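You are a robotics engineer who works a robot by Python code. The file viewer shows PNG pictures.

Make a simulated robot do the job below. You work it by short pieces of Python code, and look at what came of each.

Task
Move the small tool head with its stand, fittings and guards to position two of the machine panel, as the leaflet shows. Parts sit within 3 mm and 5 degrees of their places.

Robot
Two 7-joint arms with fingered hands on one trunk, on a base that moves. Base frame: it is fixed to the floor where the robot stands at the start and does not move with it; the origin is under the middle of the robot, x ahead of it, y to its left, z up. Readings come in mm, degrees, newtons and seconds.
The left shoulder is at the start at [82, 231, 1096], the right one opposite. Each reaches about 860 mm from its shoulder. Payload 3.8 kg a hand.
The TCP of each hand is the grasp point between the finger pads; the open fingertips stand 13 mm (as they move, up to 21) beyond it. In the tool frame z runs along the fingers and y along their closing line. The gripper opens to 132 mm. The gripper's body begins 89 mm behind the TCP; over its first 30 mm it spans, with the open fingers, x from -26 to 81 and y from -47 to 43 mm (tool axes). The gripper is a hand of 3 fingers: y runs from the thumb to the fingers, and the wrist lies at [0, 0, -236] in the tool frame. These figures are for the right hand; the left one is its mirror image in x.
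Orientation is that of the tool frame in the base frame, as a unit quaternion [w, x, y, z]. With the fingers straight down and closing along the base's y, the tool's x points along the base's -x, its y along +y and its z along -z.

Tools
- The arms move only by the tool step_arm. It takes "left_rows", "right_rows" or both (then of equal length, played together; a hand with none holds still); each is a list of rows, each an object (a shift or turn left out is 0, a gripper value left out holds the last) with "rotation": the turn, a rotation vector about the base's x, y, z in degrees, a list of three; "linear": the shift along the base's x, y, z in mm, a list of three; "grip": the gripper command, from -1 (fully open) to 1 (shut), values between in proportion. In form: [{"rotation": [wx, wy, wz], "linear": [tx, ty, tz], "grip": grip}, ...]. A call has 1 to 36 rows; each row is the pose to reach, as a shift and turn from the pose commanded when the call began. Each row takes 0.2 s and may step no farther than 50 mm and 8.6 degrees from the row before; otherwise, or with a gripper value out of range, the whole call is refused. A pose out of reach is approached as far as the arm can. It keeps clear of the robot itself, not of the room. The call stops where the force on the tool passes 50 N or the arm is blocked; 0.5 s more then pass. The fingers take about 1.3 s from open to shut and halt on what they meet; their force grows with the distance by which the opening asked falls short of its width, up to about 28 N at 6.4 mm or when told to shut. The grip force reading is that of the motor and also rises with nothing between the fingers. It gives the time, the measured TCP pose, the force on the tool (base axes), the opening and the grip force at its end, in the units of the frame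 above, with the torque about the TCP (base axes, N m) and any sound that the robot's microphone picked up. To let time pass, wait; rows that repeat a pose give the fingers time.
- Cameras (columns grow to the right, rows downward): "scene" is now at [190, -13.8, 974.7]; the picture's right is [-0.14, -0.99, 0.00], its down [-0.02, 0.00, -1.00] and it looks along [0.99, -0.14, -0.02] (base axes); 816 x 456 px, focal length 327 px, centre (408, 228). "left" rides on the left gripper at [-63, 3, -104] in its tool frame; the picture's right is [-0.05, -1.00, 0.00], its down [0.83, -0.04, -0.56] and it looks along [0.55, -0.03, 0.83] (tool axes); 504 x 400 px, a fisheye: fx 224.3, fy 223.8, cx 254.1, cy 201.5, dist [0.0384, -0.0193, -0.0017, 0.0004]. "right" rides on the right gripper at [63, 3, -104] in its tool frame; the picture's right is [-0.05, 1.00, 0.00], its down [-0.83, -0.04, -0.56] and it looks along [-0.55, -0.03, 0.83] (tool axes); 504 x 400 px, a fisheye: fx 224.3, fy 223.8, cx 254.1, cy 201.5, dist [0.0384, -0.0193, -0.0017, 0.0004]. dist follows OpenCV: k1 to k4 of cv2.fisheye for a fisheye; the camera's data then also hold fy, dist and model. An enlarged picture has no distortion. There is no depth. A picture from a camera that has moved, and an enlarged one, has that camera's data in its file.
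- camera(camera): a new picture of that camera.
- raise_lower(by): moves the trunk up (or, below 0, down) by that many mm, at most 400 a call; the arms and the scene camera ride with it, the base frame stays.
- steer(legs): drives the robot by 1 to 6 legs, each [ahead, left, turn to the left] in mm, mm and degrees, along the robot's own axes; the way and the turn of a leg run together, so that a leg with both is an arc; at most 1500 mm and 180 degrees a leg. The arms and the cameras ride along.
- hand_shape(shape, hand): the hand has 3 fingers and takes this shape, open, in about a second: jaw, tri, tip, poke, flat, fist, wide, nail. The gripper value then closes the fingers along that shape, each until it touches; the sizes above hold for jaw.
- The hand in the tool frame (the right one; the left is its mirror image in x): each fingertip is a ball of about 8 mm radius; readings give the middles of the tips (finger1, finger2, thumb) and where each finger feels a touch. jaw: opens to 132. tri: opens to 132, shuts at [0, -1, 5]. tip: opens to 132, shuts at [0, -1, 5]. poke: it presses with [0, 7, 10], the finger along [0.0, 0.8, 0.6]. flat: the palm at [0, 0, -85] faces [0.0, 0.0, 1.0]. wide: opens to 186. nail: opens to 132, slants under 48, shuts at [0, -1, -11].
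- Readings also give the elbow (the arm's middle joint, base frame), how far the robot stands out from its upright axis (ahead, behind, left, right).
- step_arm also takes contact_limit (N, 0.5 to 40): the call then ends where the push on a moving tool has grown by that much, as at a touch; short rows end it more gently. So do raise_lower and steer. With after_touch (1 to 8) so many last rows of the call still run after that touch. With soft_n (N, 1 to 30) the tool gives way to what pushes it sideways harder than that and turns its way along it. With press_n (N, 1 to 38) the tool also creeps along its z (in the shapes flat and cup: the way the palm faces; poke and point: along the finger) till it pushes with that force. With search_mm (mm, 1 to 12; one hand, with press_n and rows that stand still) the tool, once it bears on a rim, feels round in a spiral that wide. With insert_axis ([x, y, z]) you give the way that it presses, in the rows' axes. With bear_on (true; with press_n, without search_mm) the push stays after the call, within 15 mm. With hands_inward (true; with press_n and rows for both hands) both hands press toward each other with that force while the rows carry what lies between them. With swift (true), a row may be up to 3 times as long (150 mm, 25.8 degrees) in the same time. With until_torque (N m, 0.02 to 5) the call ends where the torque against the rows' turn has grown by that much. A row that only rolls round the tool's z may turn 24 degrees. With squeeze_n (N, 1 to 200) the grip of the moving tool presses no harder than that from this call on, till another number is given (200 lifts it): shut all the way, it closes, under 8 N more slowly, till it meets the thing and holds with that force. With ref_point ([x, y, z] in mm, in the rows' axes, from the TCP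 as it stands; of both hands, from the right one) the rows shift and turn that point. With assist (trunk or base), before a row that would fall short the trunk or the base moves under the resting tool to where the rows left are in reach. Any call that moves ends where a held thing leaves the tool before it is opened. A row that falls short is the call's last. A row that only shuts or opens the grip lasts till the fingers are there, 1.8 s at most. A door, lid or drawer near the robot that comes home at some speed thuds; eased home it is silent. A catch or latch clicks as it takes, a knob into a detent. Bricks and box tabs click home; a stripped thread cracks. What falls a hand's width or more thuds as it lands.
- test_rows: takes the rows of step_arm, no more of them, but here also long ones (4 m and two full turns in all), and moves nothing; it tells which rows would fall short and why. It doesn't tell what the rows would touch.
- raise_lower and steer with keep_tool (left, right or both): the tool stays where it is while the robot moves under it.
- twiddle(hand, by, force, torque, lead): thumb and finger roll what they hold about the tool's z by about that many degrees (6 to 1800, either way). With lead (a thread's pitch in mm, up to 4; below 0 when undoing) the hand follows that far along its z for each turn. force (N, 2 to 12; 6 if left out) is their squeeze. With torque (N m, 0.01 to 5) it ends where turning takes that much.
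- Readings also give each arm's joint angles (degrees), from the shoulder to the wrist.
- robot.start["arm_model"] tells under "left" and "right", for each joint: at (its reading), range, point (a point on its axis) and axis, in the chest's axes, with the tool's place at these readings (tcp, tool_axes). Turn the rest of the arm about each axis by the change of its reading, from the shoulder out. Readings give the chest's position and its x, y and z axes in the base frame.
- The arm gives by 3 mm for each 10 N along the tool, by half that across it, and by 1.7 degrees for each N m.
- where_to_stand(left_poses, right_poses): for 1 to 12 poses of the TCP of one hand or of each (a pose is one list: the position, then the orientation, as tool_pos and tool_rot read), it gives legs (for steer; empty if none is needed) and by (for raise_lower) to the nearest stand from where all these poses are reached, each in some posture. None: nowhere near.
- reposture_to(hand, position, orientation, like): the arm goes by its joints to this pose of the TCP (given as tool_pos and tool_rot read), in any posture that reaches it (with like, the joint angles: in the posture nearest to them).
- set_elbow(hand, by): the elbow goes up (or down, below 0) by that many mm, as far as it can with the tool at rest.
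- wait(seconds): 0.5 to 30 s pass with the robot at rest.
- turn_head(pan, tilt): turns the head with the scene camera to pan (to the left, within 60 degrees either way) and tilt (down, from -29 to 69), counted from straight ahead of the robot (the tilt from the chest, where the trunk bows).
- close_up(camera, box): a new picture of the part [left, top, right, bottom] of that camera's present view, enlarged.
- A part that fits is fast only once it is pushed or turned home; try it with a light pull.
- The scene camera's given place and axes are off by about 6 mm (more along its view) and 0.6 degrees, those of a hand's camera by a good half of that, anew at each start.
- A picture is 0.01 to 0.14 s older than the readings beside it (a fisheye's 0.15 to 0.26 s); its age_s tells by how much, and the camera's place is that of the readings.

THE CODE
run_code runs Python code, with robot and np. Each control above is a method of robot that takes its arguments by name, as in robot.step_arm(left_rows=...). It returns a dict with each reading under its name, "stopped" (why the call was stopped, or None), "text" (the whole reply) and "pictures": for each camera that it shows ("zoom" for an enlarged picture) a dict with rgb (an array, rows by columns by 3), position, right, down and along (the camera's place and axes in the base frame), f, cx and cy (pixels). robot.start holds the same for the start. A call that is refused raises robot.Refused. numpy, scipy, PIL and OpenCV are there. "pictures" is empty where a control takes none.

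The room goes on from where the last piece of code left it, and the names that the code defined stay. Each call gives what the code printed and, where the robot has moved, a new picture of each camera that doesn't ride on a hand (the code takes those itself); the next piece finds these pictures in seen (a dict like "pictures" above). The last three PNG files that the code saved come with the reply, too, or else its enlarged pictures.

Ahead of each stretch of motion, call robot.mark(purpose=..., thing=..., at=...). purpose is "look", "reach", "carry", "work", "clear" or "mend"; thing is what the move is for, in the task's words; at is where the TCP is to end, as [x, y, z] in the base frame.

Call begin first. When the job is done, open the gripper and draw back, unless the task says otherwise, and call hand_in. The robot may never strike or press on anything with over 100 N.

Request:
begin()

```text
The code runs in /workdir/runs/start0.
time: 0.0
left_tool_pos: [289.3, 91.7, 1229.1]
left_tool_rot: [0.0, -0.001, 1.0, 0.0]
left_ft_force: [0.1, 0.5, 0.8]
left_ft_torque: [0.02, 0.05, 0.03]
left_grip_width: 131.9
left_gripper_force: 0.0
left_shape: jaw
left_fingertips: [[-12.1, 73.7, 4.7], [12.3, 74.1, 4.9], [-0.8, -75.8, 3.9]]
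left_joint angles: [158.9, 60.3, -64.0, 99.2, -37.3, 115.2, 2.6]
left_elbow: [282.9, 351.2, 1317.4]
right_tool_pos: [350.1, -125.9, 988.0]
right_tool_rot: [0.001, 0.0, 1.0, 0.0]
right_ft_force: [0.8, -0.1, 0.2]
right_ft_torque: [0.01, 0.0, -0.01]
right_grip_width: 132.0
right_gripper_force: 0.1
right_shape: jaw
right_fingertips: [[11.4, 74.1, 4.1], [-12.1, 73.8, 4.5], [0.5, -75.6, 3.4]]
right_joint angles: [104.2, 56.8, -37.8, 129.3, 111.1, -114.3, 10.2]
right_elbow: [368.9, -391.7, 1092.7]
trunk travel left (down, up): [-375.0, 107.0]
robot x, y, heading: [1.0, -0.7, 0.1]
stands out: [438.0, 280.0, 423.0, 467.0]
chest position: [41.0, 1.2, 1073.8]
chest axes: [[0.8929, 0.0, -0.4503], [0.0, 1.0, 0.0], [0.4503, 0.0, 0.8929]]
head pan, tilt: [-8.2, 0.9]
at 0 s; pictures: scene
```

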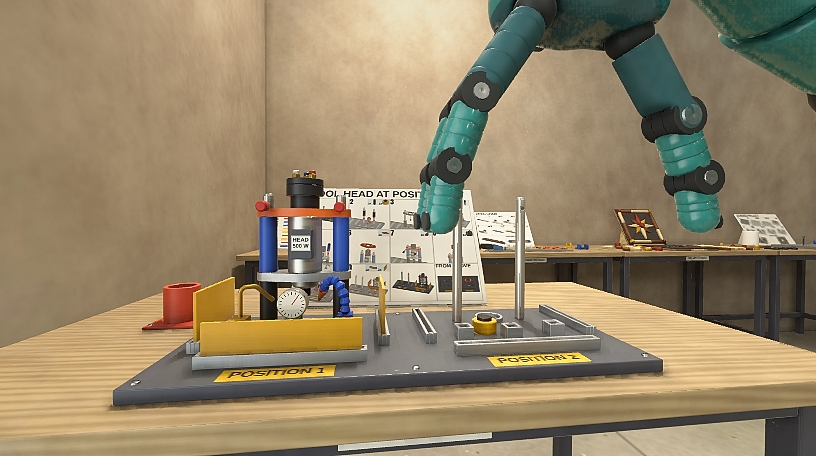

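```python
from PIL import Image
import os
print(os.getcwd())
print({k:v for k,v in robot.start.items() if k not in ('pictures','text')})
def save(pic,name):
    Image.fromarray(pic['rgb']).save(name)
r=robot.close_up(camera='scene',box=[300,175,500,315]); save(r['pictures']['zoom'],'a.png'); print(r['text'])
r=robot.camera(camera='left'); save(r['pictures']['left'],'l.png'); print(r['text'])
r=robot.camera(camera='right'); save(r['pictures']['right'],'r.png'); print(r['text'])
```

```text
/workdir/runs/start0
{'stopped': None, 'time': 0.0, 'left_tool_pos': [289.3, 91.7, 1229.1], 'left_tool_rot': [0.0, -0.001, 1.0, 0.0], 'left_ft_force': [0.1, 0.5, 0.8], 'left_ft_torque': [0.02, 0.05, 0.03], 'left_grip_width': 131.9, 'left_gripper_force': 0.0, 'left_shape': 'jaw', 'left_fingertips': [[-12.1, 73.7, 4.7], [12.3, 74.1, 4.9], [-0.8, -75.8, 3.9]], 'left_joint angles': [158.9, 60.3, -64.0, 99.2, -37.3, 115.2, 2.6], 'left_elbow': [282.9, 351.2, 1317.4], 'right_tool_pos': [350.1, -125.9, 988.0], 'right_tool_rot': [0.001, 0.0, 1.0, 0.0], 'right_ft_force': [0.8, -0.1, 0.2], 'right_ft_torque': [0.01, 0.0, -0.01], 'right_grip_width': 132.0, 'right_gripper_force': 0.1, 'right_shape': 'jaw', 'right_fingertips': [[11.4, 74.1, 4.1], [-12.1, 73.8, 4.5], [0.5, -75.6, 3.4]], 'right_joint angles': [104.2, 56.8, -37.8, 129.3, 111.1, -114.3, 10.2], 'right_elbow': [368.9, -391.7, 1092.7], 'trunk travel left (down, up)': [-375.0, 107.0], 'robot x, y, heading': [1.0, -0.7, 0.1], 'stands out': [438.0, 280.0, 423.0, 467.0], 'chest position': [41.0, 1.2, 1073.8], 'chest axes': [[0.8929, 0.0, -0.4503], [0.0, 1.0, 0.0], [0.4503, 0.0, 0.8929]], 'head pan, tilt': [-8.2, 0.9], 'arm_model': {'left': {'at': [158.91, 60.32, -64.01, 99.2, -37.26, 115.16, 2.55], 'range': [[-66.0, 170.0], [-23.0, 147.0], [-147.0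, 147.0], [2.0, 144.0], [-164.0, 164.0], [-115.0, 115.0], [-172.0, 172.0]], 'point': [[20.0, 173.9, 0.0], [27.3, 231.3, 37.7], [52.7, 275.0, 120.1], [106.4, 352.0, 327.5], [91.6, 275.1, 389.2], [45.5, 92.2, 462.4], [70.3, 92.2, 413.3]], 'axis': [[0.0, -0.9553, -0.2955], [-0.933, -0.1063, 0.3437], [-0.2626, -0.4519, -0.8525], [0.9465, -0.2926, -0.1364], [0.2274, 0.9041, -0.3618], [0.892, -0.0444, 0.4499], [-0.4503, 0.0003, 0.8929]], 'slides': [False, False, False, False, False, False, False], 'tcp': [152.0, 92.1, 251.4], 'tool_axes': [[-0.8929, -0.0002, -0.4503], [0.0, 1.0, -0.0003], [0.4503, -0.0003, -0.8929]]}, 'right': {'at': [104.19, 56.76, -37.85, 129.29, 111.09, -114.33, 10.2], 'range': [[-66.0, 170.0], [-23.0, 147.0], [-147.0, 147.0], [2.0, 144.0], [-164.0, 164.0], [-115.0, 115.0], [-172.0, 172.0]], 'point': [[20.0, -173.9, 0.0], [39.8, -235.4, 24.3], [112.1, -288.9, 59.9], [286.2, -392.7, 163.4], [275.4, -306.8, 212.7], [208.7, -125.3, 272.5], [233.4, -125.3, 223.4]], 'axis': [[0.0, -0.9553, 0.2955], [0.2451, -0.2865, -0.9262], [0.7473, -0.5528, 0.3688], [-0.6381, -0.4421, 0.6303], [-0.3297, 0.8968, 0.2952], [0.8788, 0.1772, 0.4431], [0.4502, 0.0001, -0.8929]], 'slides': [False, False, False, False, False, False, False], 'tcp': [315.1, -125.3, 61.4], 'tool_axes': [[-0.8929, -0.0001, -0.4502], [-0.0002, 1.0, 0.0], [0.4502, 0.0001, -0.8929]]}}}
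3.26 times; it has an f, cx and cy of its own
taken
taken
at 0 s; pictures: a.png, l.png, r.png
```

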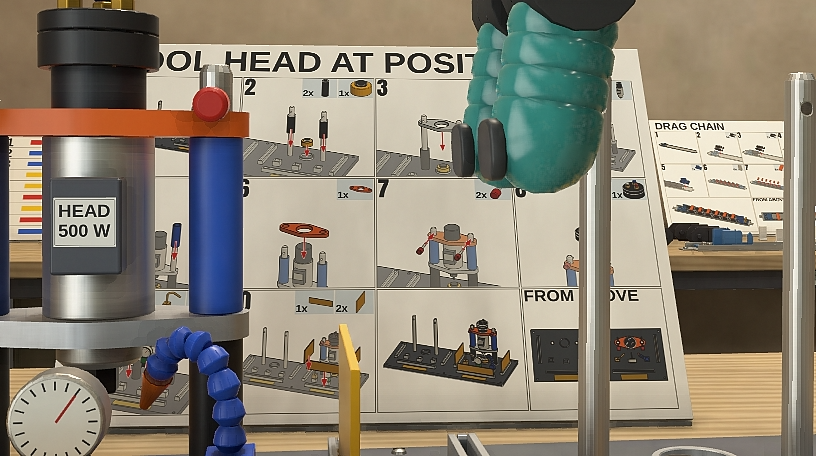

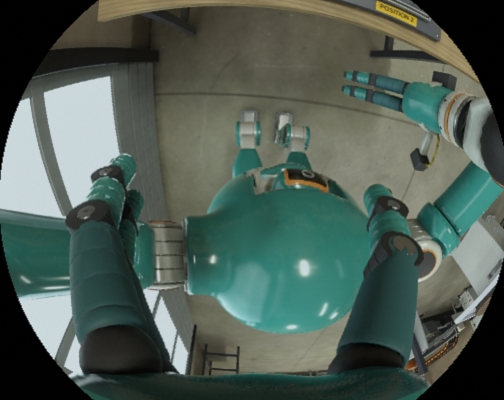

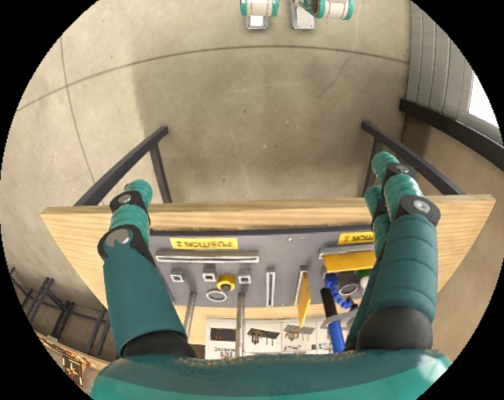

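```python
def cu(box,name,cam='scene'):
    r=robot.close_up(camera=cam,box=box); p=r['pictures']['zoom']; save(p,name); return p
p1=cu([170,160,410,295],'a.png')
p2=cu([170,255,410,390],'b.png')
p3=cu([400,260,640,395],'c.png')
print({k:v for k,v in p1.items() if k!='rgb'}, p1['rgb'].shape)
```

```text
{'position': array([190. , -13.8, 974.7]), 'right': array([-0.1431, -0.9897,  0.    ]), 'down': array([-0.0153,  0.0022, -0.9999]), 'along': array([ 0.9896, -0.143 , -0.0154]), 'f': 1103.8, 'cx': 806.6, 'cy': 229.7, 'age_s': 0.042} (456, 816, 3)
at 0 s; pictures: a.png, b.png, c.png
```

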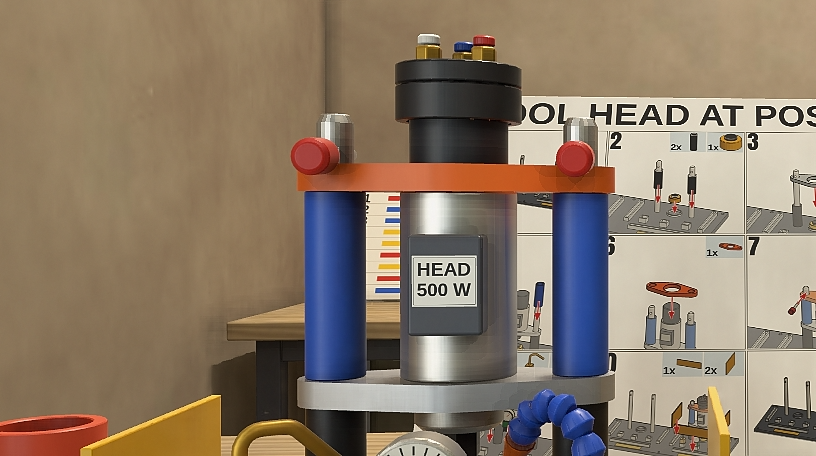

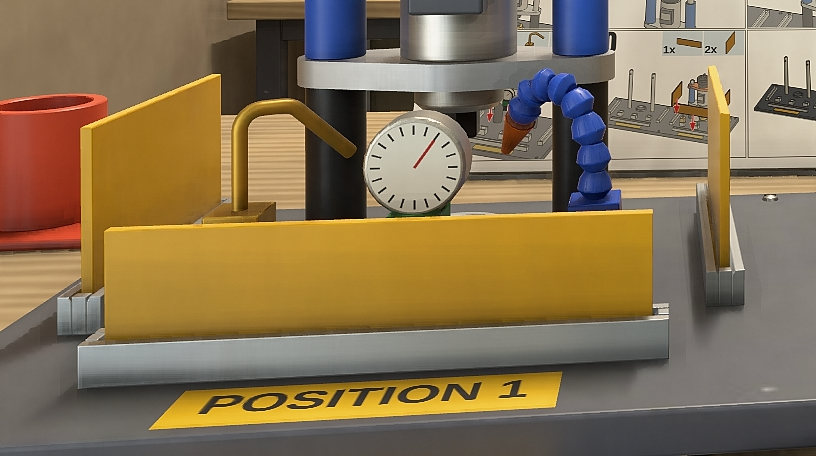

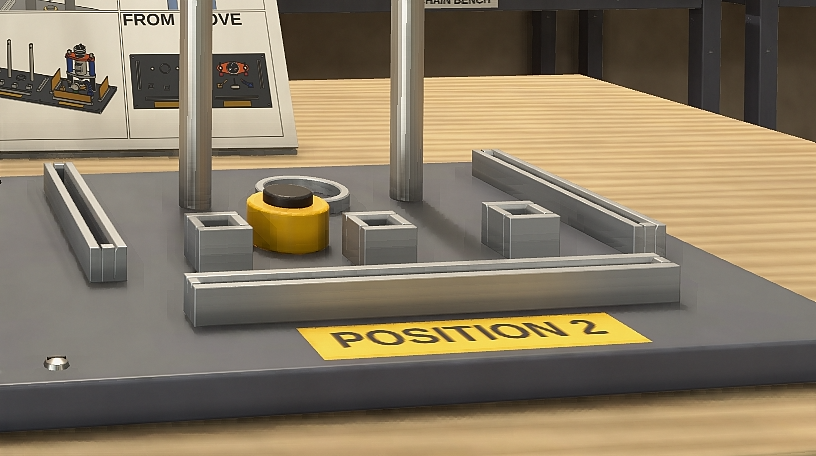

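```python
p1=cu([320,185,420,241],'a.png')
p2=cu([320,245,420,301],'b.png')
p3=cu([400,245,500,301],'c.png')
```

```text
at 0 s; pictures: a.png, b.png, c.png
```

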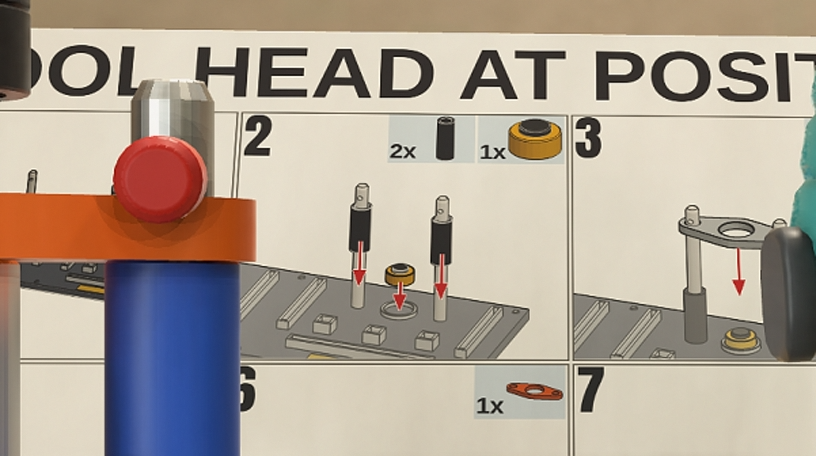

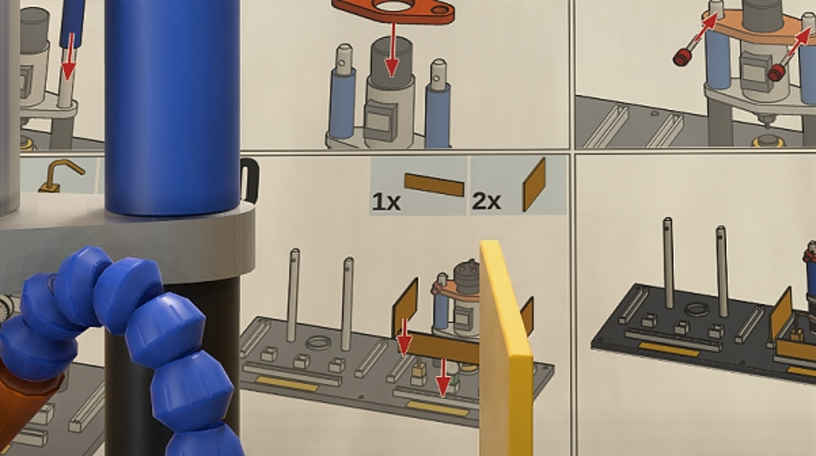

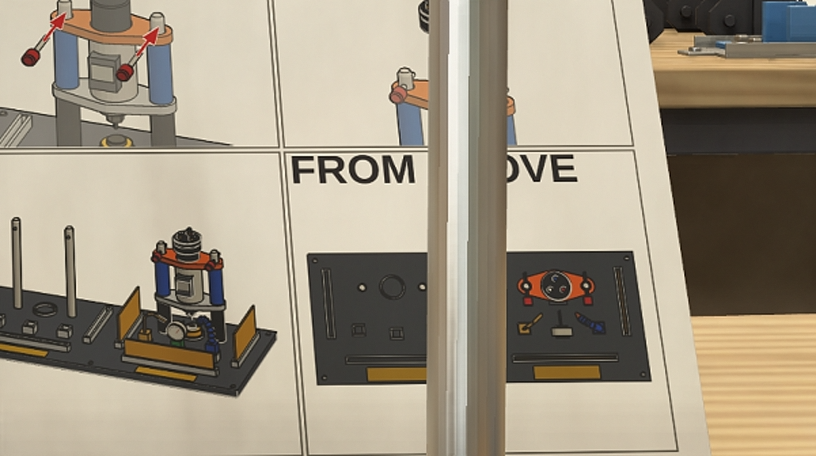

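```python
import cv2, pickle
from scipy.spatial.transform import Rotation as Rot
np.set_printoptions(precision=1,suppress=True,linewidth=150)
def ray(p,u,v):
    if p.get('model')=='fisheye' or ('dist' in p and p['dist'] is not None):
        K=np.array([[p['f'],0,p['cx']],[0,p['fy'],p['cy']],[0,0,1.]])
        xd=(u-p['cx'])/p['f']; yd=(v-p['cy'])/p['fy']; td=np.hypot(xd,yd); k=p['dist']
        t=td
        for i in range(30):
            g=t*(1+k[0]*t**2+k[1]*t**4+k[2]*t**6+k[3]*t**8)-td
            dg=1+3*k[0]*t**2+5*k[1]*t**4+7*k[2]*t**6+9*k[3]*t**8
            t-=g/dg
        s=np.sin(t)/max(td,1e-9); c=np.array([xd*s,yd*s,np.cos(t)])
    else:
        c=np.array([(u-p['cx'])/p['f'],(v-p['cy'])/p['f'],1.])
    d=c[0]*np.array(p['right'])+c[1]*np.array(p['down'])+c[2]*np.array(p['along'])
    return np.array(p['position'],float), d/np.linalg.norm(d)
def proj(p,P):
    q=np.array(P,float)-p['position']; c=np.array([q@p['right'],q@p['down'],q@p['along']])
    if 'dist' in p and p['dist'] is not None:
        r=np.hypot(c[0],c[1]); t=np.arctan2(r,c[2]); k=p['dist']
        td=t*(1+k[0]*t**2+k[1]*t**4+k[2]*t**6+k[3]*t**8)
        return np.array([p['cx']+p['f']*td*c[0]/r,p['cy']+p['fy']*td*c[1]/r])
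    return np.array([p['cx']+p['f']*c[0]/c[2],p['cy']+p['f']*c[1]/c[2]])
def tri(*obs):
    A=np.zeros((3,3));b=np.zeros(3);rs=[]
    for p,u,v in obs:
        o,d=ray(p,u,v);M=np.eye(3)-np.outer(d,d);A+=M;b+=M@o;rs.append((o,M))
    P=np.linalg.solve(A,b)
    return P,[round(float(np.linalg.norm(M@(P-o))),1) for o,M in rs]
def onz(p,u,v,z):
    o,d=ray(p,u,v);return o+d*(z-o[2])/d[2]
S0=robot.camera(camera='scene')['pictures']['scene']
R0=robot.camera(camera='right')['pictures']['right']
print({k:v for k,v in R0.items() if k!='rgb'})
q1=cu([140,220,280,331],'a.png','right')
q2=cu([260,220,400,331],'b.png','right')
q3=cu([195,300,335,380],'c.png','right')
print({k:v for k,v in q1.items() if k!='rgb'},q1['rgb'].shape)
Z0=dict(q1=q1,q2=q2,q3=q3)
```

```text
{'position': array([ 287.6, -121.3, 1088.6]), 'right': array([ 0.,  1., -0.]), 'down': array([ 0.8, -0. ,  0.6]), 'along': array([ 0.6, -0. , -0.8]), 'f': 224.3, 'cx': 254.1, 'cy': 201.5, 'fy': 223.8, 'dist': array([ 0., -0., -0.,  0.]), 'model': 'fisheye', 'age_s': 0.167}
{'position': array([ 287.6, -121.3, 1088.6]), 'right': array([ 0.,  1., -0.]), 'down': array([ 0.8, -0. ,  0.6]), 'along': array([ 0.6, -0. , -0.8]), 'f': 667.4, 'cx': 417.4, 'cy': -13.5, 'age_s': 0.167} (504, 504, 3)
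at 0 s; pictures: a.png, b.png, c.png
```

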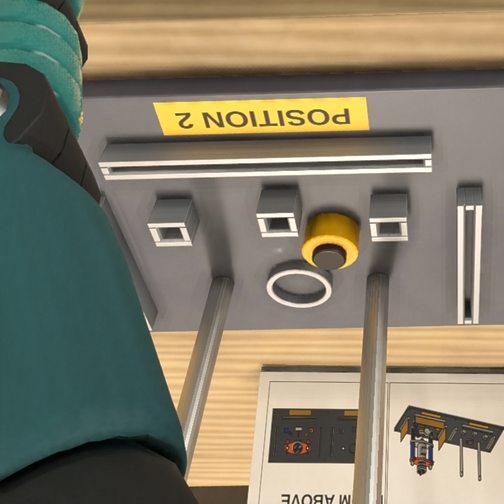

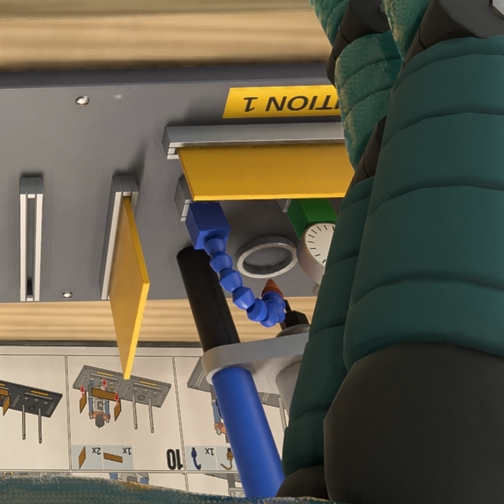

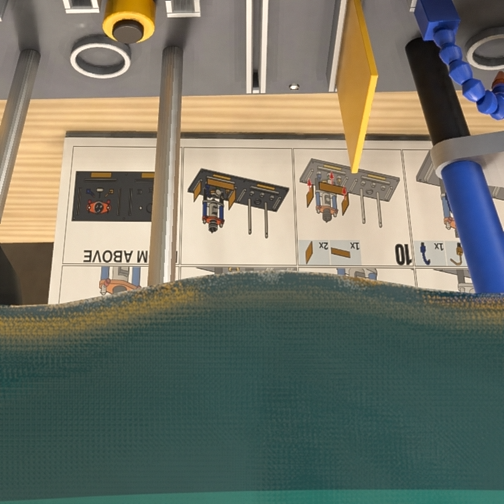

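```python
np.set_printoptions(precision=2,suppress=True,linewidth=150)
C3=cu([400,260,640,395],'c.png'); C2=cu([170,255,410,390],'b.png'); C1=cu([170,160,410,295],'a.png')
print('puck top',tri((C3,288,189),(q1,329,257)))
print('ring',tri((C3,301,187),(q1,299,287)))
print('sockL',tri((C3,218,220),(q1,389,230)))
print('sockM',tri((C3,380,218),(q1,275,224)))
print('sockR',tri((C3,520,208),(q1,170,236)))
print('label FL',tri((C3,324,360),(q1,366,97)))
print('label FR',tri((C3,653,342),(q1,153,102)))
print('label BL',tri((C3,296,328),(q1,370,130)))
print('label BR',tri((C3,611,313),(q1,164,135)))
print('screw',tri((C3,56,360),(q2,82,100)))
print('colL foot',tri((C3,195,207),(q1,378,276)))
print('colR foot',tri((C3,406,198),(q1,224,280)))
```

```text
puck top (array([ 653.86, -195.37,  836.42]), [0.7, 0.7])
ring (array([ 711.2 , -224.92,  819.85]), [0.4, 0.4])
sockL (array([ 637.44, -157.52,  829.83]), [1.3, 1.3])
sockM (array([ 628.62, -226.09,  829.99]), [0.7, 0.7])
sockR (array([ 637.44, -294.34,  829.01]), [1.8, 1.8])
label FL (array([ 544.25, -164.45,  810.84]), [1.5, 1.5])
label FR (array([ 542.51, -285.43,  810.25]), [1.7, 1.7])
label BL (array([ 569.46, -164.5 ,  811.52]), [1.6, 1.6])
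label BR (array([ 567.11, -286.03,  811.21]), [2.6, 2.6])
screw (array([550.97, -74.39, 813.11]), [0.5, 0.5])
colL foot (array([ 713.28, -170.97,  811.73]), [0.7, 0.7])
colR foot (array([ 711.39, -279.71,  812.31]), [1.1, 1.1])
at 0 s; pictures: c.png, b.png, a.png
```

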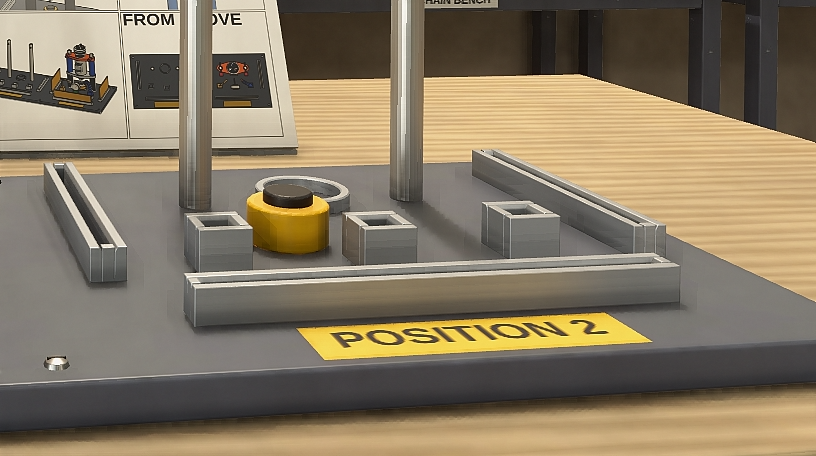

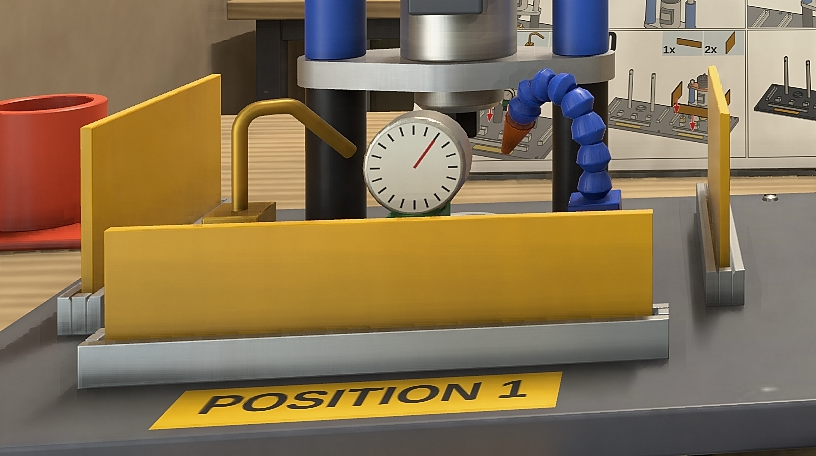

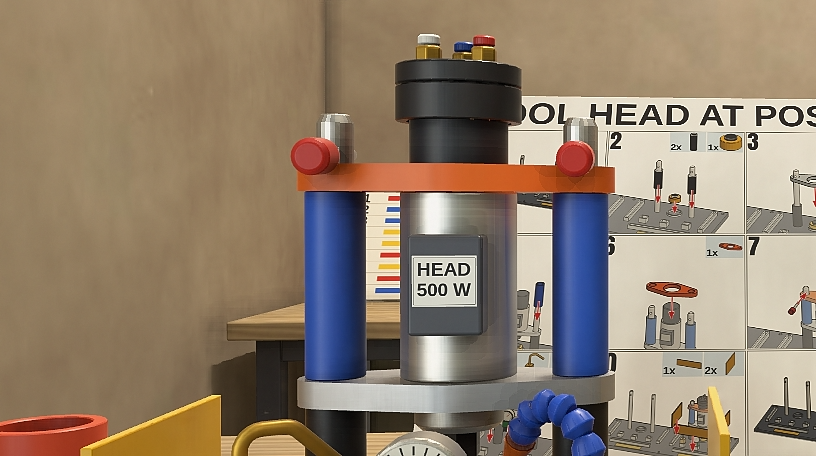

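```python
H=cu([120,265,240,333],'a.png')
T=cu([0,300,280,456],'b.png')
T2=cu([536,270,816,426],'c.png')
for n,(u,v) in dict(panelFL=(113,392),panelFR=(663,360),).items(): print(n,onz(S0,u,v,811))
for n,(u,v) in dict(tabF1=(0,441),tabF2=(816,376),tabBR=(572,282),tabR=(816,349),tabL=(0,348),tabL2=(160,296),leafR=(487,303),hold=(182,324)).items(): print(n,onz(S0,u,v,795))
for uv in [(42,210),(494,197),(250,203)]: print('R0',onz(R0,*uv,795))
print(robot.start['text'])
```

```text
panelFL [541.69 224.06 811.  ]
panelFR [ 530.37 -370.8   811.  ]
tabF1 [502.01 280.9  795.  ]
tabF2 [ 498.57 -542.51  795.  ]
tabBR [1100.59 -649.84  795.  ]
tabR [ 565.26 -655.86  795.  ]
tabL [736.13 499.81 795.  ]
tabL2 [1070.59  475.56  795.  ]
leafR [ 888.25 -293.94  795.  ]
hold [820.18 301.32 795.  ]
R0 [ 482.32 -622.37  795.  ]
R0 [499.13 471.86 795.  ]
R0 [ 485.45 -137.9   795.  ]
time: 0.0
left_tool_pos: [289.3, 91.7, 1229.1]
left_tool_rot: [0.0, -0.001, 1.0, 0.0]
left_ft_force: [0.1, 0.5, 0.8]
left_ft_torque: [0.02, 0.05, 0.03]
left_grip_width: 131.9
left_gripper_force: 0.0
left_shape: jaw
left_fingertips: [[-12.1, 73.7, 4.7], [12.3, 74.1, 4.9], [-0.8, -75.8, 3.9]]
left_joint angles: [158.9, 60.3, -64.0, 99.2, -37.3, 115.2, 2.6]
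left_elbow: [282.9, 351.2, 1317.4]
right_tool_pos: [350.1, -125.9, 988.0]
right_tool_rot: [0.001, 0.0, 1.0, 0.0]
right_ft_force: [0.8, -0.1, 0.2]
right_ft_torque: [0.01, 0.0, -0.01]
right_grip_width: 132.0
right_gripper_force: 0.1
right_shape: jaw
right_fingertips: [[11.4, 74.1, 4.1], [-12.1, 73.8, 4.5], [0.5, -75.6, 3.4]]
right_joint angles: [104.2, 56.8, -37.8, 129.3, 111.1, -114.3, 10.2]
right_elbow: [368.9, -391.7, 1092.7]
trunk travel left (down, up): [-375.0, 107.0]
robot x, y, heading: [1.0, -0.7, 0.1]
stands out: [438.0, 280.0, 423.0, 467.0]
chest position: [41.0, 1.2, 1073.8]
chest axes: [[0.8929, 0.0, -0.4503], [0.0, 1.0, 0.0], [0.4503, 0.0, 0.8929]]
head pan, tilt: [-8.2, 0.9]
at 0 s; pictures: a.png, b.png, c.png
```

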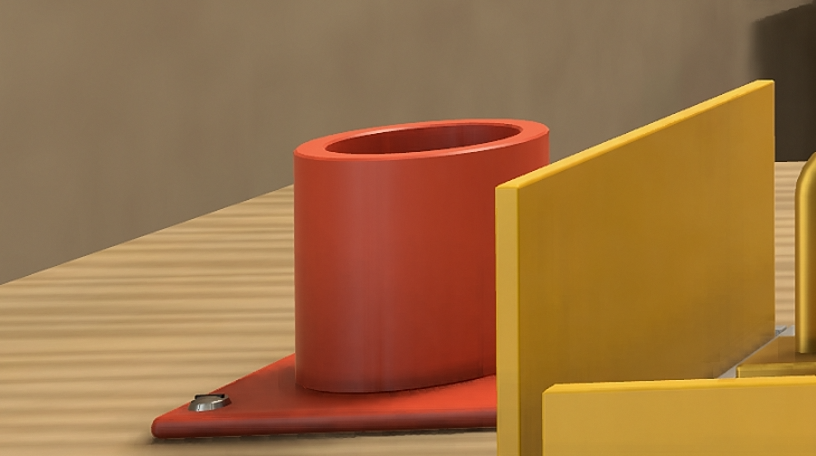

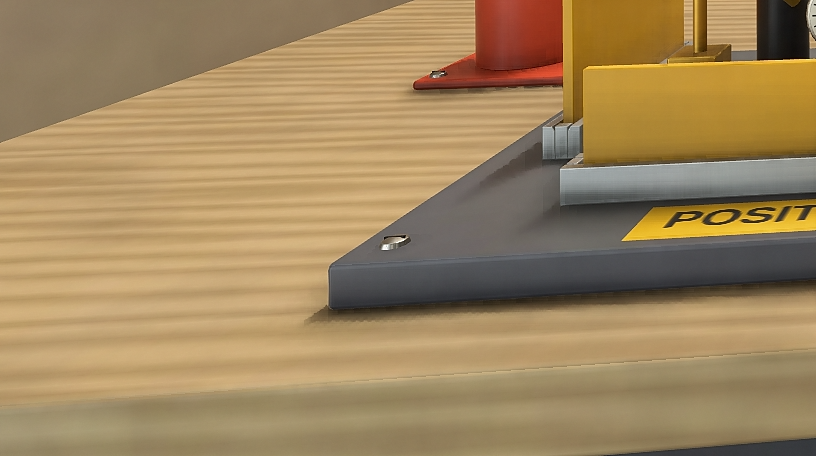

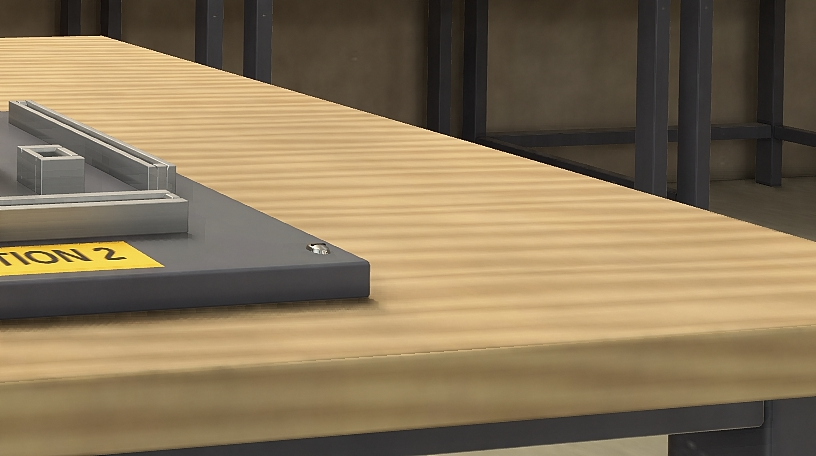

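```python
robot.mark(purpose='look',thing='leaflet and machine panel',at=[350,-126,1090])
r=robot.raise_lower(by=100)
print(r['text'])
r=robot.turn_head(pan=-5,tilt=18)
print(r['text'])
S1=robot.camera(camera='scene')['pictures']['scene']
print({k:v for k,v in S1.items() if k!='rgb'})
```

```text
time: 1.8
left_tool_pos: [292.4, 92.3, 1328.7]
left_tool_rot: [-0.001, -0.001, 1.0, -0.001]
left_ft_force: [-0.3, 0.6, -0.4]
left_ft_torque: [0.03, 0.01, 0.01]
left_grip_width: 131.9
left_gripper_force: 0.1
left_shape: jaw
left_fingertips: [[-12.1, 73.7, 4.7], [12.3, 74.1, 4.9], [-0.8, -75.8, 3.9]]
left_joint angles: [136.0, 56.4, -63.4, 93.7, -43.8, 114.9, -6.5]
left_elbow: [241.5, 348.5, 1420.3]
right_tool_pos: [351.0, -125.8, 1085.2]
right_tool_rot: [-0.003, -0.001, 1.0, 0.0]
right_ft_force: [0.3, -0.7, 0.5]
right_ft_torque: [0.03, 0.02, 0.02]
right_grip_width: 132.0
right_gripper_force: 0.0
right_shape: jaw
right_fingertips: [[11.4, 74.1, 4.1], [-12.1, 73.8, 4.5], [0.5, -75.6, 3.4]]
right_joint angles: [88.7, 53.9, -45.4, 119.8, 104.6, -110.3, -2.4]
right_elbow: [311.4, -399.8, 1211.6]
trunk travel left (down, up): [-475.0, 7.0]
robot x, y, heading: [1.1, -0.7, 0.1]
stands out: [404.0, 280.0, 418.0, 472.0]
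chest position: [-9.4, 0.6, 1178.1]
chest axes: [[0.9871, 0.0, -0.1603], [0.0, 1.0, 0.0], [0.1603, 0.0, 0.9871]]
head pan, tilt: [-8.2, 0.9]
time: 3.0
left_tool_pos: [290.2, 91.6, 1330.6]
left_tool_rot: [-0.001, -0.001, 1.0, -0.001]
left_ft_force: [0.5, 0.1, -0.7]
left_ft_torque: [0.02, 0.0, -0.01]
left_grip_width: 131.9
left_gripper_force: 0.0
left_shape: jaw
left_fingertips: [[-12.1, 73.7, 4.7], [12.3, 74.1, 4.9], [-0.8, -75.8, 3.9]]
left_joint angles: [136.0, 56.5, -63.3, 93.7, -43.7, 115.0, -6.5]
left_elbow: [239.9, 347.6, 1420.5]
right_tool_pos: [349.3, -124.7, 1087.3]
right_tool_rot: [-0.001, 0.0, 1.0, 0.0]
right_ft_force: [0.4, -0.6, 1.1]
right_ft_torque: [-0.03, -0.02, 0.01]
right_grip_width: 132.0
right_gripper_force: 0.1
right_shape: jaw
right_fingertips: [[11.4, 74.1, 4.1], [-12.1, 73.8, 4.5], [0.5, -75.6, 3.4]]
right_joint angles: [88.9, 53.9, -45.4, 119.8, 104.7, -110.3, -2.3]
right_elbow: [310.9, -403.3, 1215.3]
trunk travel left (down, up): [-475.0, 7.0]
robot x, y, heading: [1.0, -0.7, 0.1]
stands out: [402.0, 280.0, 419.0, 472.0]
chest position: [-11.2, 0.3, 1177.0]
chest axes: [[0.9874, 0.0, -0.1582], [0.0, 1.0, 0.0], [0.1582, 0.0, 0.9874]]
head pan, tilt: [-5.0, 18.1]
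{'position': array([ 206.5,   -8.7, 1075.5]), 'right': array([-0.09, -1.  ,  0.  ]), 'down': array([-0.31,  0.03, -0.95]), 'along': array([ 0.95, -0.08, -0.31]), 'f': 326.8, 'cx': 408.0, 'cy': 228.0, 'age_s': 0.027}
at 3 s; pictures: scene
```

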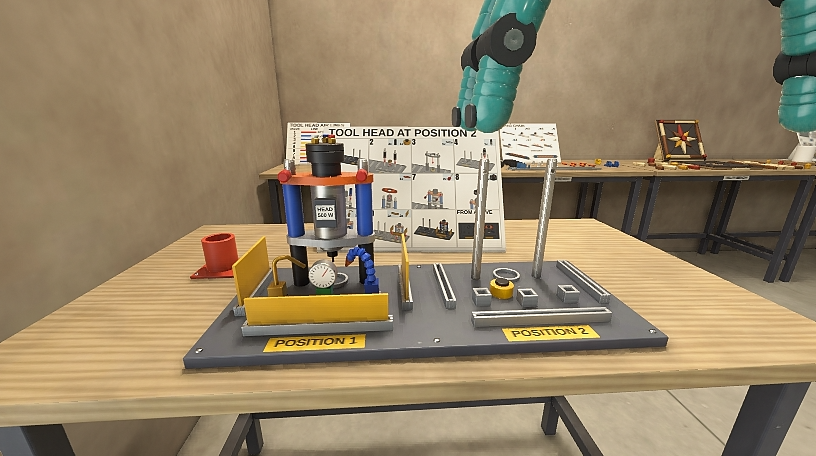

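```python
a=cu([280,115,416,191],'a.png')
b=cu([385,125,521,201],'b.png')
c=cu([365,175,501,251],'c.png')
Z1=dict(a=a,b=b,c=c)
```

```text
at 3 s; pictures: a.png, b.png, c.png
```

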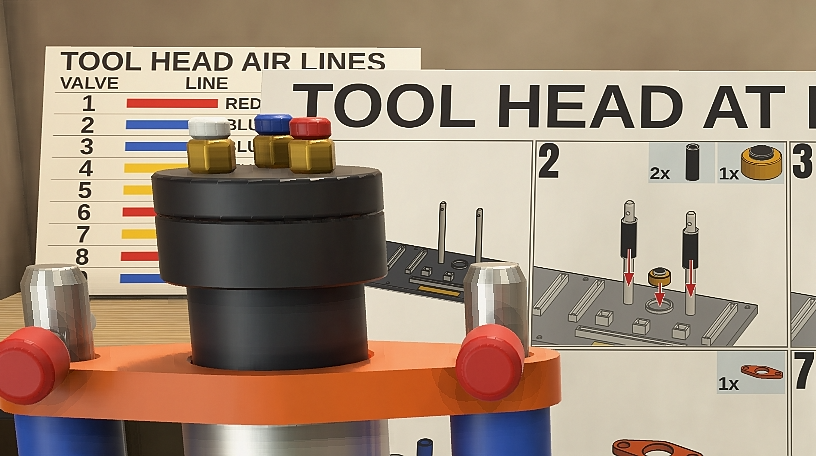

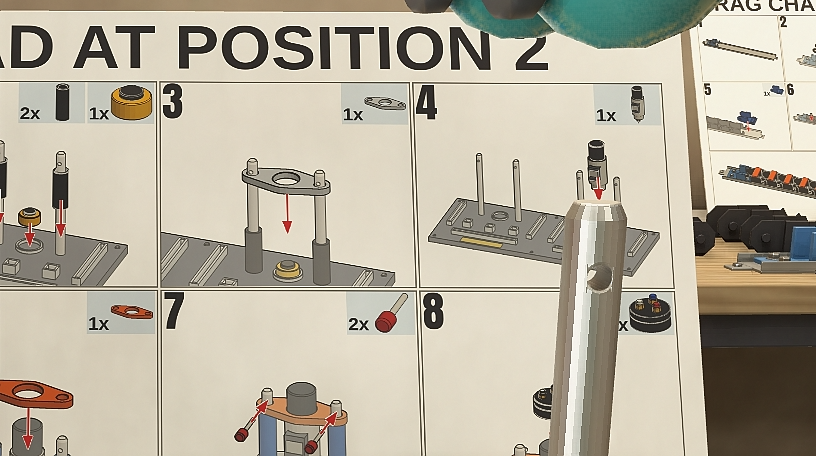

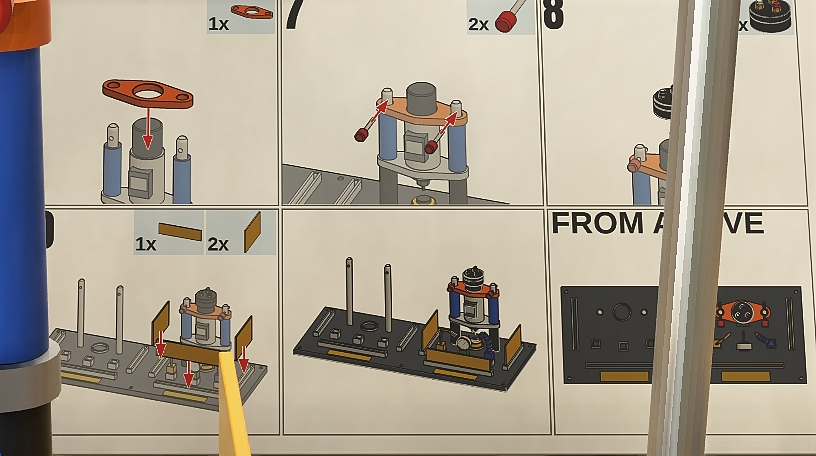

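```python
a=cu([260,225,396,301],'a.png')
b=cu([430,245,630,357],'b.png')
c=cu([180,220,420,354],'c.png')
Z1.update(fit=a,p2=b,p1=c)
R1=robot.camera(camera='right')['pictures']['right']
```

```text
at 3 s; pictures: a.png, b.png, c.png
```

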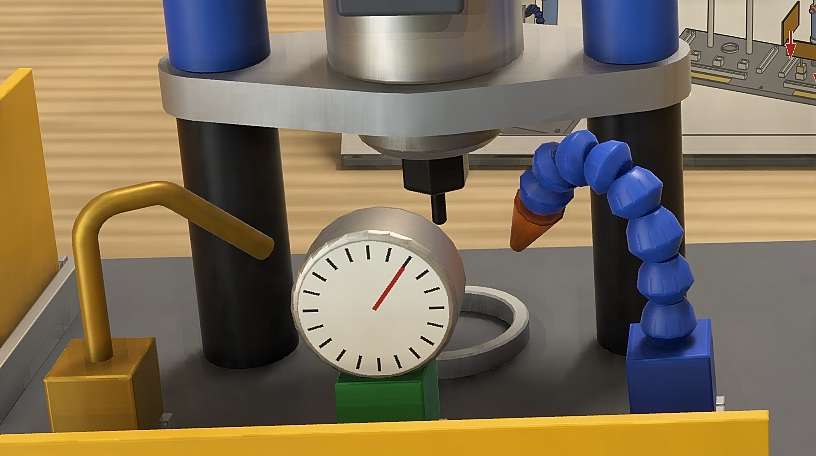

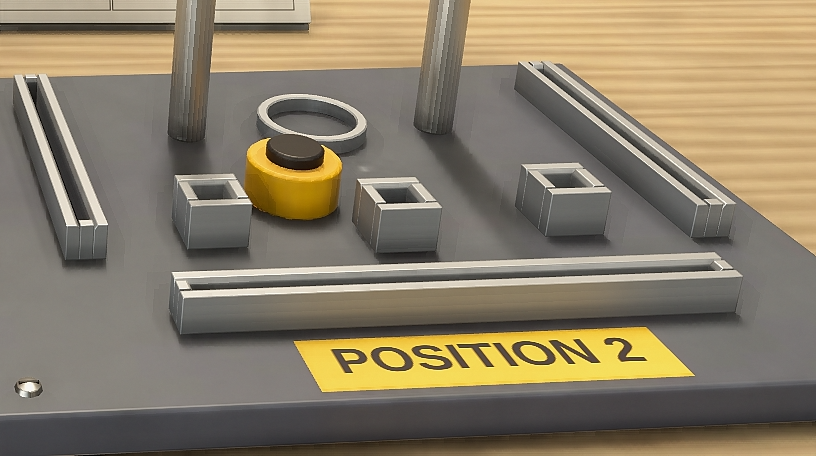

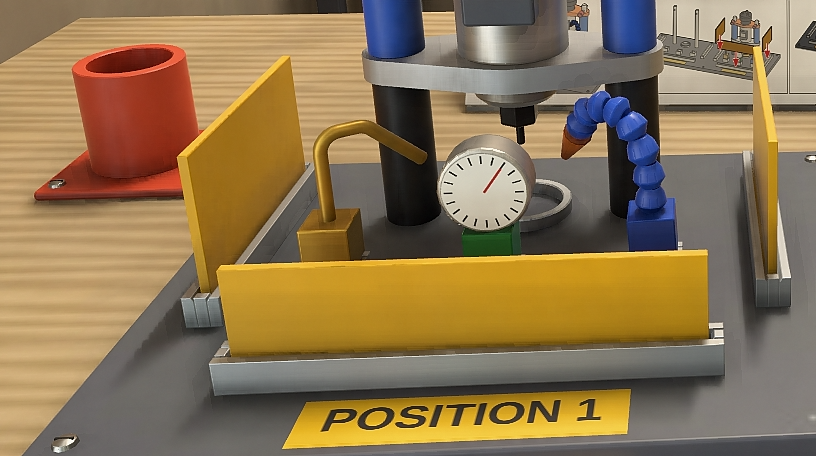

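```python
L1=robot.camera(camera='left')['pictures']['left']
a=cu([300,40,480,183],'a.png','left')
b=cu([420,0,816,222],'b.png')
c=cu([270,130,390,197],'c.png'); Z1['top']=c
print(robot.wait.__doc__ if hasattr(robot.wait,'__doc__') else '')
print([m for m in dir(robot) if not m.startswith('_')])
```

```text
None
['Refused', 'start']
at 3 s; pictures: a.png, b.png, c.png
```

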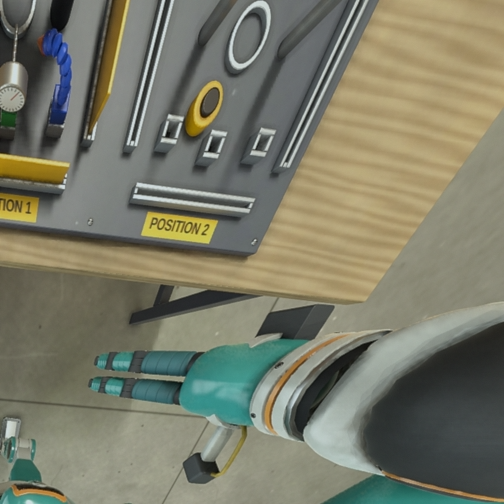

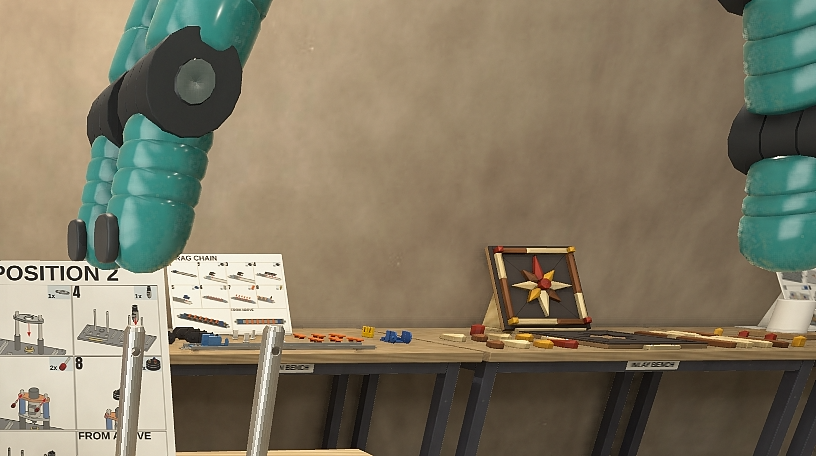

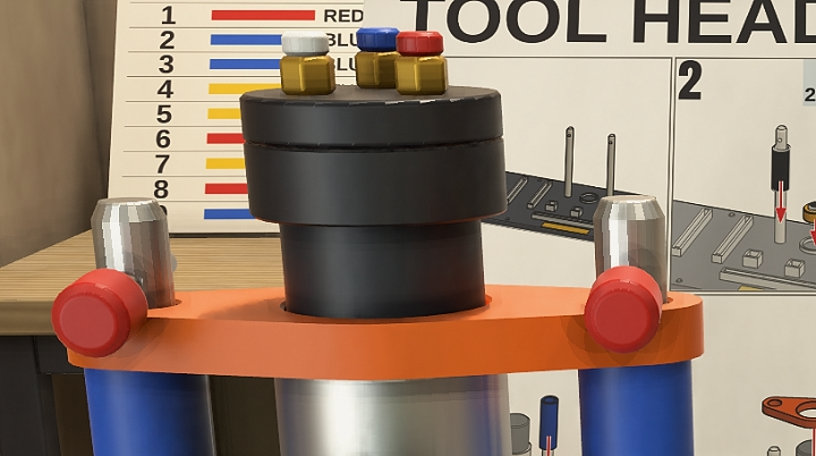

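```python
save(L1,'a.png')
b=cu([220,0,340,120],'b.png','left')
c=cu([310,20,430,140],'c.png','left')
Z1.update(Lb=b,Lc=c)
```

```text
at 3 s; pictures: a.png, b.png, c.png
```

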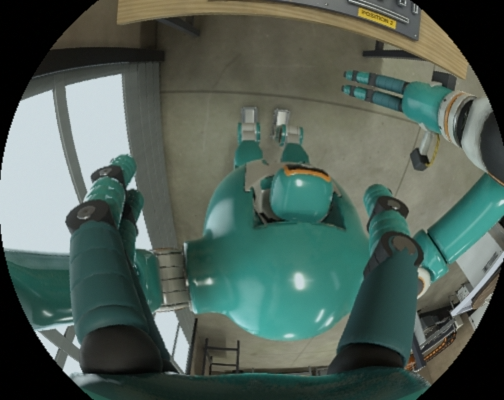

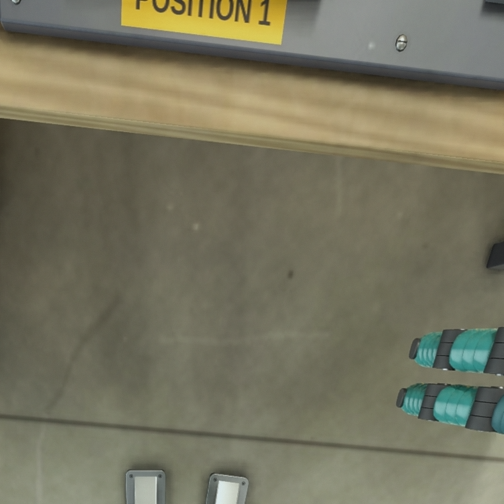

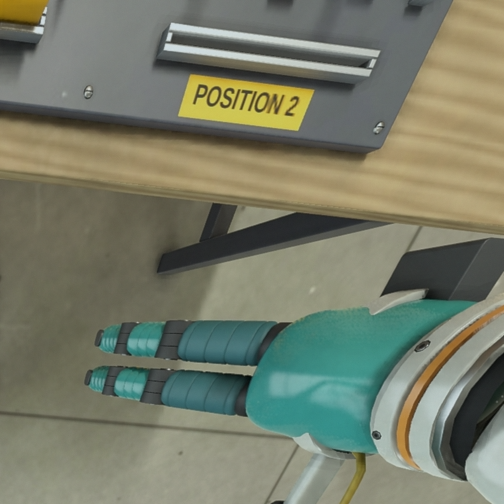

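```python
from scipy.optimize import least_squares
AM=robot.start['arm_model']
def fk(side,q):
    m=AM[side]; R=np.eye(3); t=np.zeros(3); pts=[]
    for i in range(7):
        a=np.array(m['axis'][i]);a/=np.linalg.norm(a);p=np.array(m['point'][i])
        pts.append(R@p+t)
        Ri=Rot.from_rotvec(a*np.radians(q[i]-m['at'][i])).as_matrix()
        t=R@(p-Ri@p)+t; R=R@Ri
    return R@np.array(m['tcp'])+t, R@np.array(m['tool_axes']).T, pts
st=robot.camera(camera='scene')
print(st.keys())
rr=r
CH=np.array(rr['chest position']);CA=np.array(rr['chest axes']).T
for s in ('left','right'):
    p,R,pts=fk(s,rr[s+'_joint angles']); print(CH+CA@p, rr[s+'_tool_pos'], (CA@R).round(2).tolist(), CH+CA@pts[1])
RD=np.diag([-1.,1,-1])
def ori(yaw=0,tilt=0,roll=0):
    # roll about the tool's own axis (as yaw when down), then tilt forward, then yaw about vertical
    return (Rot.from_euler('z',yaw,degrees=True)*Rot.from_euler('y',-tilt,degrees=True)*Rot.from_euler('z',roll,degrees=True)).as_matrix()@RD
def quat(R):
    x,y,z,w=Rot.from_matrix(R).as_quat();return [float(w),float(x),float(y),float(z)]
def rmat(q): return Rot.from_quat([q[1],q[2],q[3],q[0]]).as_matrix()
def ik(side,P,R,q0,ch=None,ca=None):
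    ch=CH if ch is None else ch; ca=CA if ca is None else ca
    rg=np.array(AM[side]['range']);mid=rg.mean(1);half=(rg[:,1]-rg[:,0])/2
    def f(q):
        p,Rr,_=fk(side,q)
        return np.r_[ch+ca@p-P,3*np.degrees(Rot.from_matrix(ca@Rr@R.T).as_rotvec()),0.5*((q-mid)/half)**3]
    s=least_squares(f,np.clip(q0,rg[:,0]+1,rg[:,1]-1),bounds=(rg[:,0],rg[:,1]))
    return s.x.round(0),round(float(np.linalg.norm(s.fun[:6])),1)
for d in [(190,-40,0)]:
  d=np.array(d)
  for nm,side,P,o in [('cap','right',(712,75,1080),(0,0,0)),('blueL','right',(712,130,1090),(0,0,0)),('blueR2','right',(712,-280,1090),(0,0,0)),('park','right',(620,-450,870),(0,0,0)),('black','right',(712,130,870),(0,45,0)),('black2','right',(712,-280,870),(0,45,0)),('black2u','right',(712,-280,1080),(0,45,0)),
     ('plate+90','right',(712,75,900),(0,0,90)),('plate-90','right',(712,75,900),(0,0,-90)),('plate2+90','right',(712,-225,900),(0,0,90)),('plate2-90','right',(712,-225,900),(0,0,-90)),
     ('head','left',(712,75,1020),(0,30,0)),('head2','left',(712,-225,1080),(0,30,0)),('hold','left',(800,290,970),(0,30,0)),('cap','left',(712,75,1080),(0,0,0)),('cap2','left',(712,-225,1080),(0,0,0))]:
    print(nm,side,*ik(side,np.array(P)-d,ori(*o),np.array(rr[side+'_joint angles'])))
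```

```text
dict_keys(['stopped', 'text', 'taken', 'pictures'])
[ 289.77   92.24 1329.24] [290.2, 91.6, 1330.6] [[-1.0, -0.0, -0.0], [-0.0, 1.0, -0.0], [0.0, -0.0, -1.0]] [  27.82  232.88 1204.73]
[ 349.78 -125.   1086.35] [349.3, -124.7, 1087.3] [[-1.0, -0.0, -0.0], [-0.0, 1.0, -0.0], [0.0, -0.0, -1.0]] [  31.75 -236.7  1189.5 ]
cap right [119.   5. -80.  31. 106. -97. -39.] 0.0
blueL right [124.  -8. -89.  11. 117. -95. -46.] 15.1
blueR2 right [113.  64. -90.  82. 111. -91. -50.] 0.0
park right [ 68.  85. -73. 100.  92. -71. -59.] 0.0
black right [ 95.   0. -91.  70.  40. -77.  13.] 0.0
black2 right [ 54.  66. -63. 121.  24. -66. -11.] 0.0
black2u right [ 92.  82. -71. 128.  59. -70. -15.] 0.0
plate+90 right [ 101.    2.  -81.   38.   94.  -83. -124.] 0.0
plate-90 right [101.   2. -81.  38.  94. -83.  56.] 0.0
plate2+90 right [  91.   53.  -84.   85.   94.  -77. -129.] 0.0
plate2-90 right [ 91.  53. -85.  85.  94. -77.  51.] 0.0
head left [ 108.   58.  -90.  113. -108.   71.   -6.] 0.0
head2 left [126.   7. -90.  60. -90.  76.  -9.] 0.0
hold left [  85.   74.  -78.   93. -105.   57.  -45.] 0.0
cap left [118.  48. -95.  78. -64.  85. -39.] 0.0
cap2 left [124.  -9. -91.  11. -61.  92. -45.] 19.8
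at 3 s; pictures: none, as the robot has not moved
```

```python
robot.mark(purpose='reach',thing='machine panel',at=[549,-200,1087])
r=robot.steer(legs=[[200,-72,0]])
print(r['text'])
r=robot.turn_head(pan=0,tilt=28)
print(r['text'])
S2=robot.camera(camera='scene')['pictures']['scene']
L2=robot.camera(camera='left')['pictures']['left']; save(L2,'l.png')
R2=robot.camera(camera='right')['pictures']['right']; save(R2,'r.png')
r2=r
```

```text
time: 5.2
left_tool_pos: [484.8, 19.9, 1330.2]
left_tool_rot: [0.0, -0.002, 1.0, -0.001]
left_ft_force: [-0.8, -0.1, -0.1]
left_ft_torque: [0.0, -0.03, 0.02]
left_grip_width: 131.9
left_gripper_force: 0.0
left_shape: jaw
left_fingertips: [[-12.1, 73.7, 4.7], [12.3, 74.1, 4.9], [-0.8, -75.8, 3.9]]
left_joint angles: [136.1, 56.5, -63.3, 93.7, -43.7, 115.0, -6.5]
left_elbow: [436.2, 276.9, 1420.7]
right_tool_pos: [545.1, -196.8, 1088.5]
right_tool_rot: [0.0, -0.002, 1.0, -0.001]
right_ft_force: [0.2, 0.5, 0.0]
right_ft_torque: [0.0, -0.02, 0.03]
right_grip_width: 132.0
right_gripper_force: 0.0
right_shape: jaw
right_fingertips: [[11.4, 74.1, 4.1], [-12.1, 73.8, 4.5], [0.5, -75.6, 3.4]]
right_joint angles: [88.9, 53.9, -45.3, 119.9, 104.8, -110.3, -2.2]
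right_elbow: [510.7, -473.1, 1212.5]
trunk travel left (down, up): [-474.0, 7.0]
robot x, y, heading: [198.2, -72.5, 0.1]
stands out: [401.0, 280.0, 419.0, 472.0]
chest position: [185.1, -73.1, 1177.0]
chest axes: [[0.9875, 0.0024, -0.1576], [-0.0025, 1.0, -0.0002], [0.1576, 0.0006, 0.9875]]
head pan, tilt: [-5.0, 18.1]
time: 6.3
left_tool_pos: [486.2, 19.4, 1330.9]
left_tool_rot: [0.0, -0.002, 1.0, -0.001]
left_ft_force: [-0.3, 1.1, -0.3]
left_ft_torque: [-0.01, -0.01, -0.03]
left_grip_width: 131.9
left_gripper_force: 0.0
left_shape: jaw
left_fingertips: [[-12.1, 73.7, 4.7], [12.3, 74.1, 4.9], [-0.8, -75.8, 3.9]]
left_joint angles: [136.1, 56.5, -63.3, 93.7, -43.7, 115.0, -6.5]
left_elbow: [436.2, 276.9, 1420.7]
right_tool_pos: [547.0, -197.0, 1087.3]
right_tool_rot: [-0.001, -0.002, 1.0, -0.001]
right_ft_force: [1.1, 0.3, 0.2]
right_ft_torque: [0.0, 0.0, 0.02]
right_grip_width: 132.0
right_gripper_force: 0.0
right_shape: jaw
right_fingertips: [[11.4, 74.1, 4.1], [-12.1, 73.8, 4.5], [0.5, -75.6, 3.4]]
right_joint angles: [88.9, 53.9, -45.3, 119.9, 104.8, -110.3, -2.2]
right_elbow: [507.2, -472.0, 1215.2]
trunk travel left (down, up): [-474.0, 7.0]
robot x, y, heading: [198.4, -72.6, 0.1]
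stands out: [402.0, 280.0, 419.0, 472.0]
chest position: [186.5, -72.2, 1177.2]
chest axes: [[0.9874, 0.0024, -0.1582], [-0.0025, 1.0, 0.0], [0.1582, 0.0004, 0.9874]]
head pan, tilt: [-0.1, 28.0]
at 6 s; pictures: scene, l.png, r.png
```

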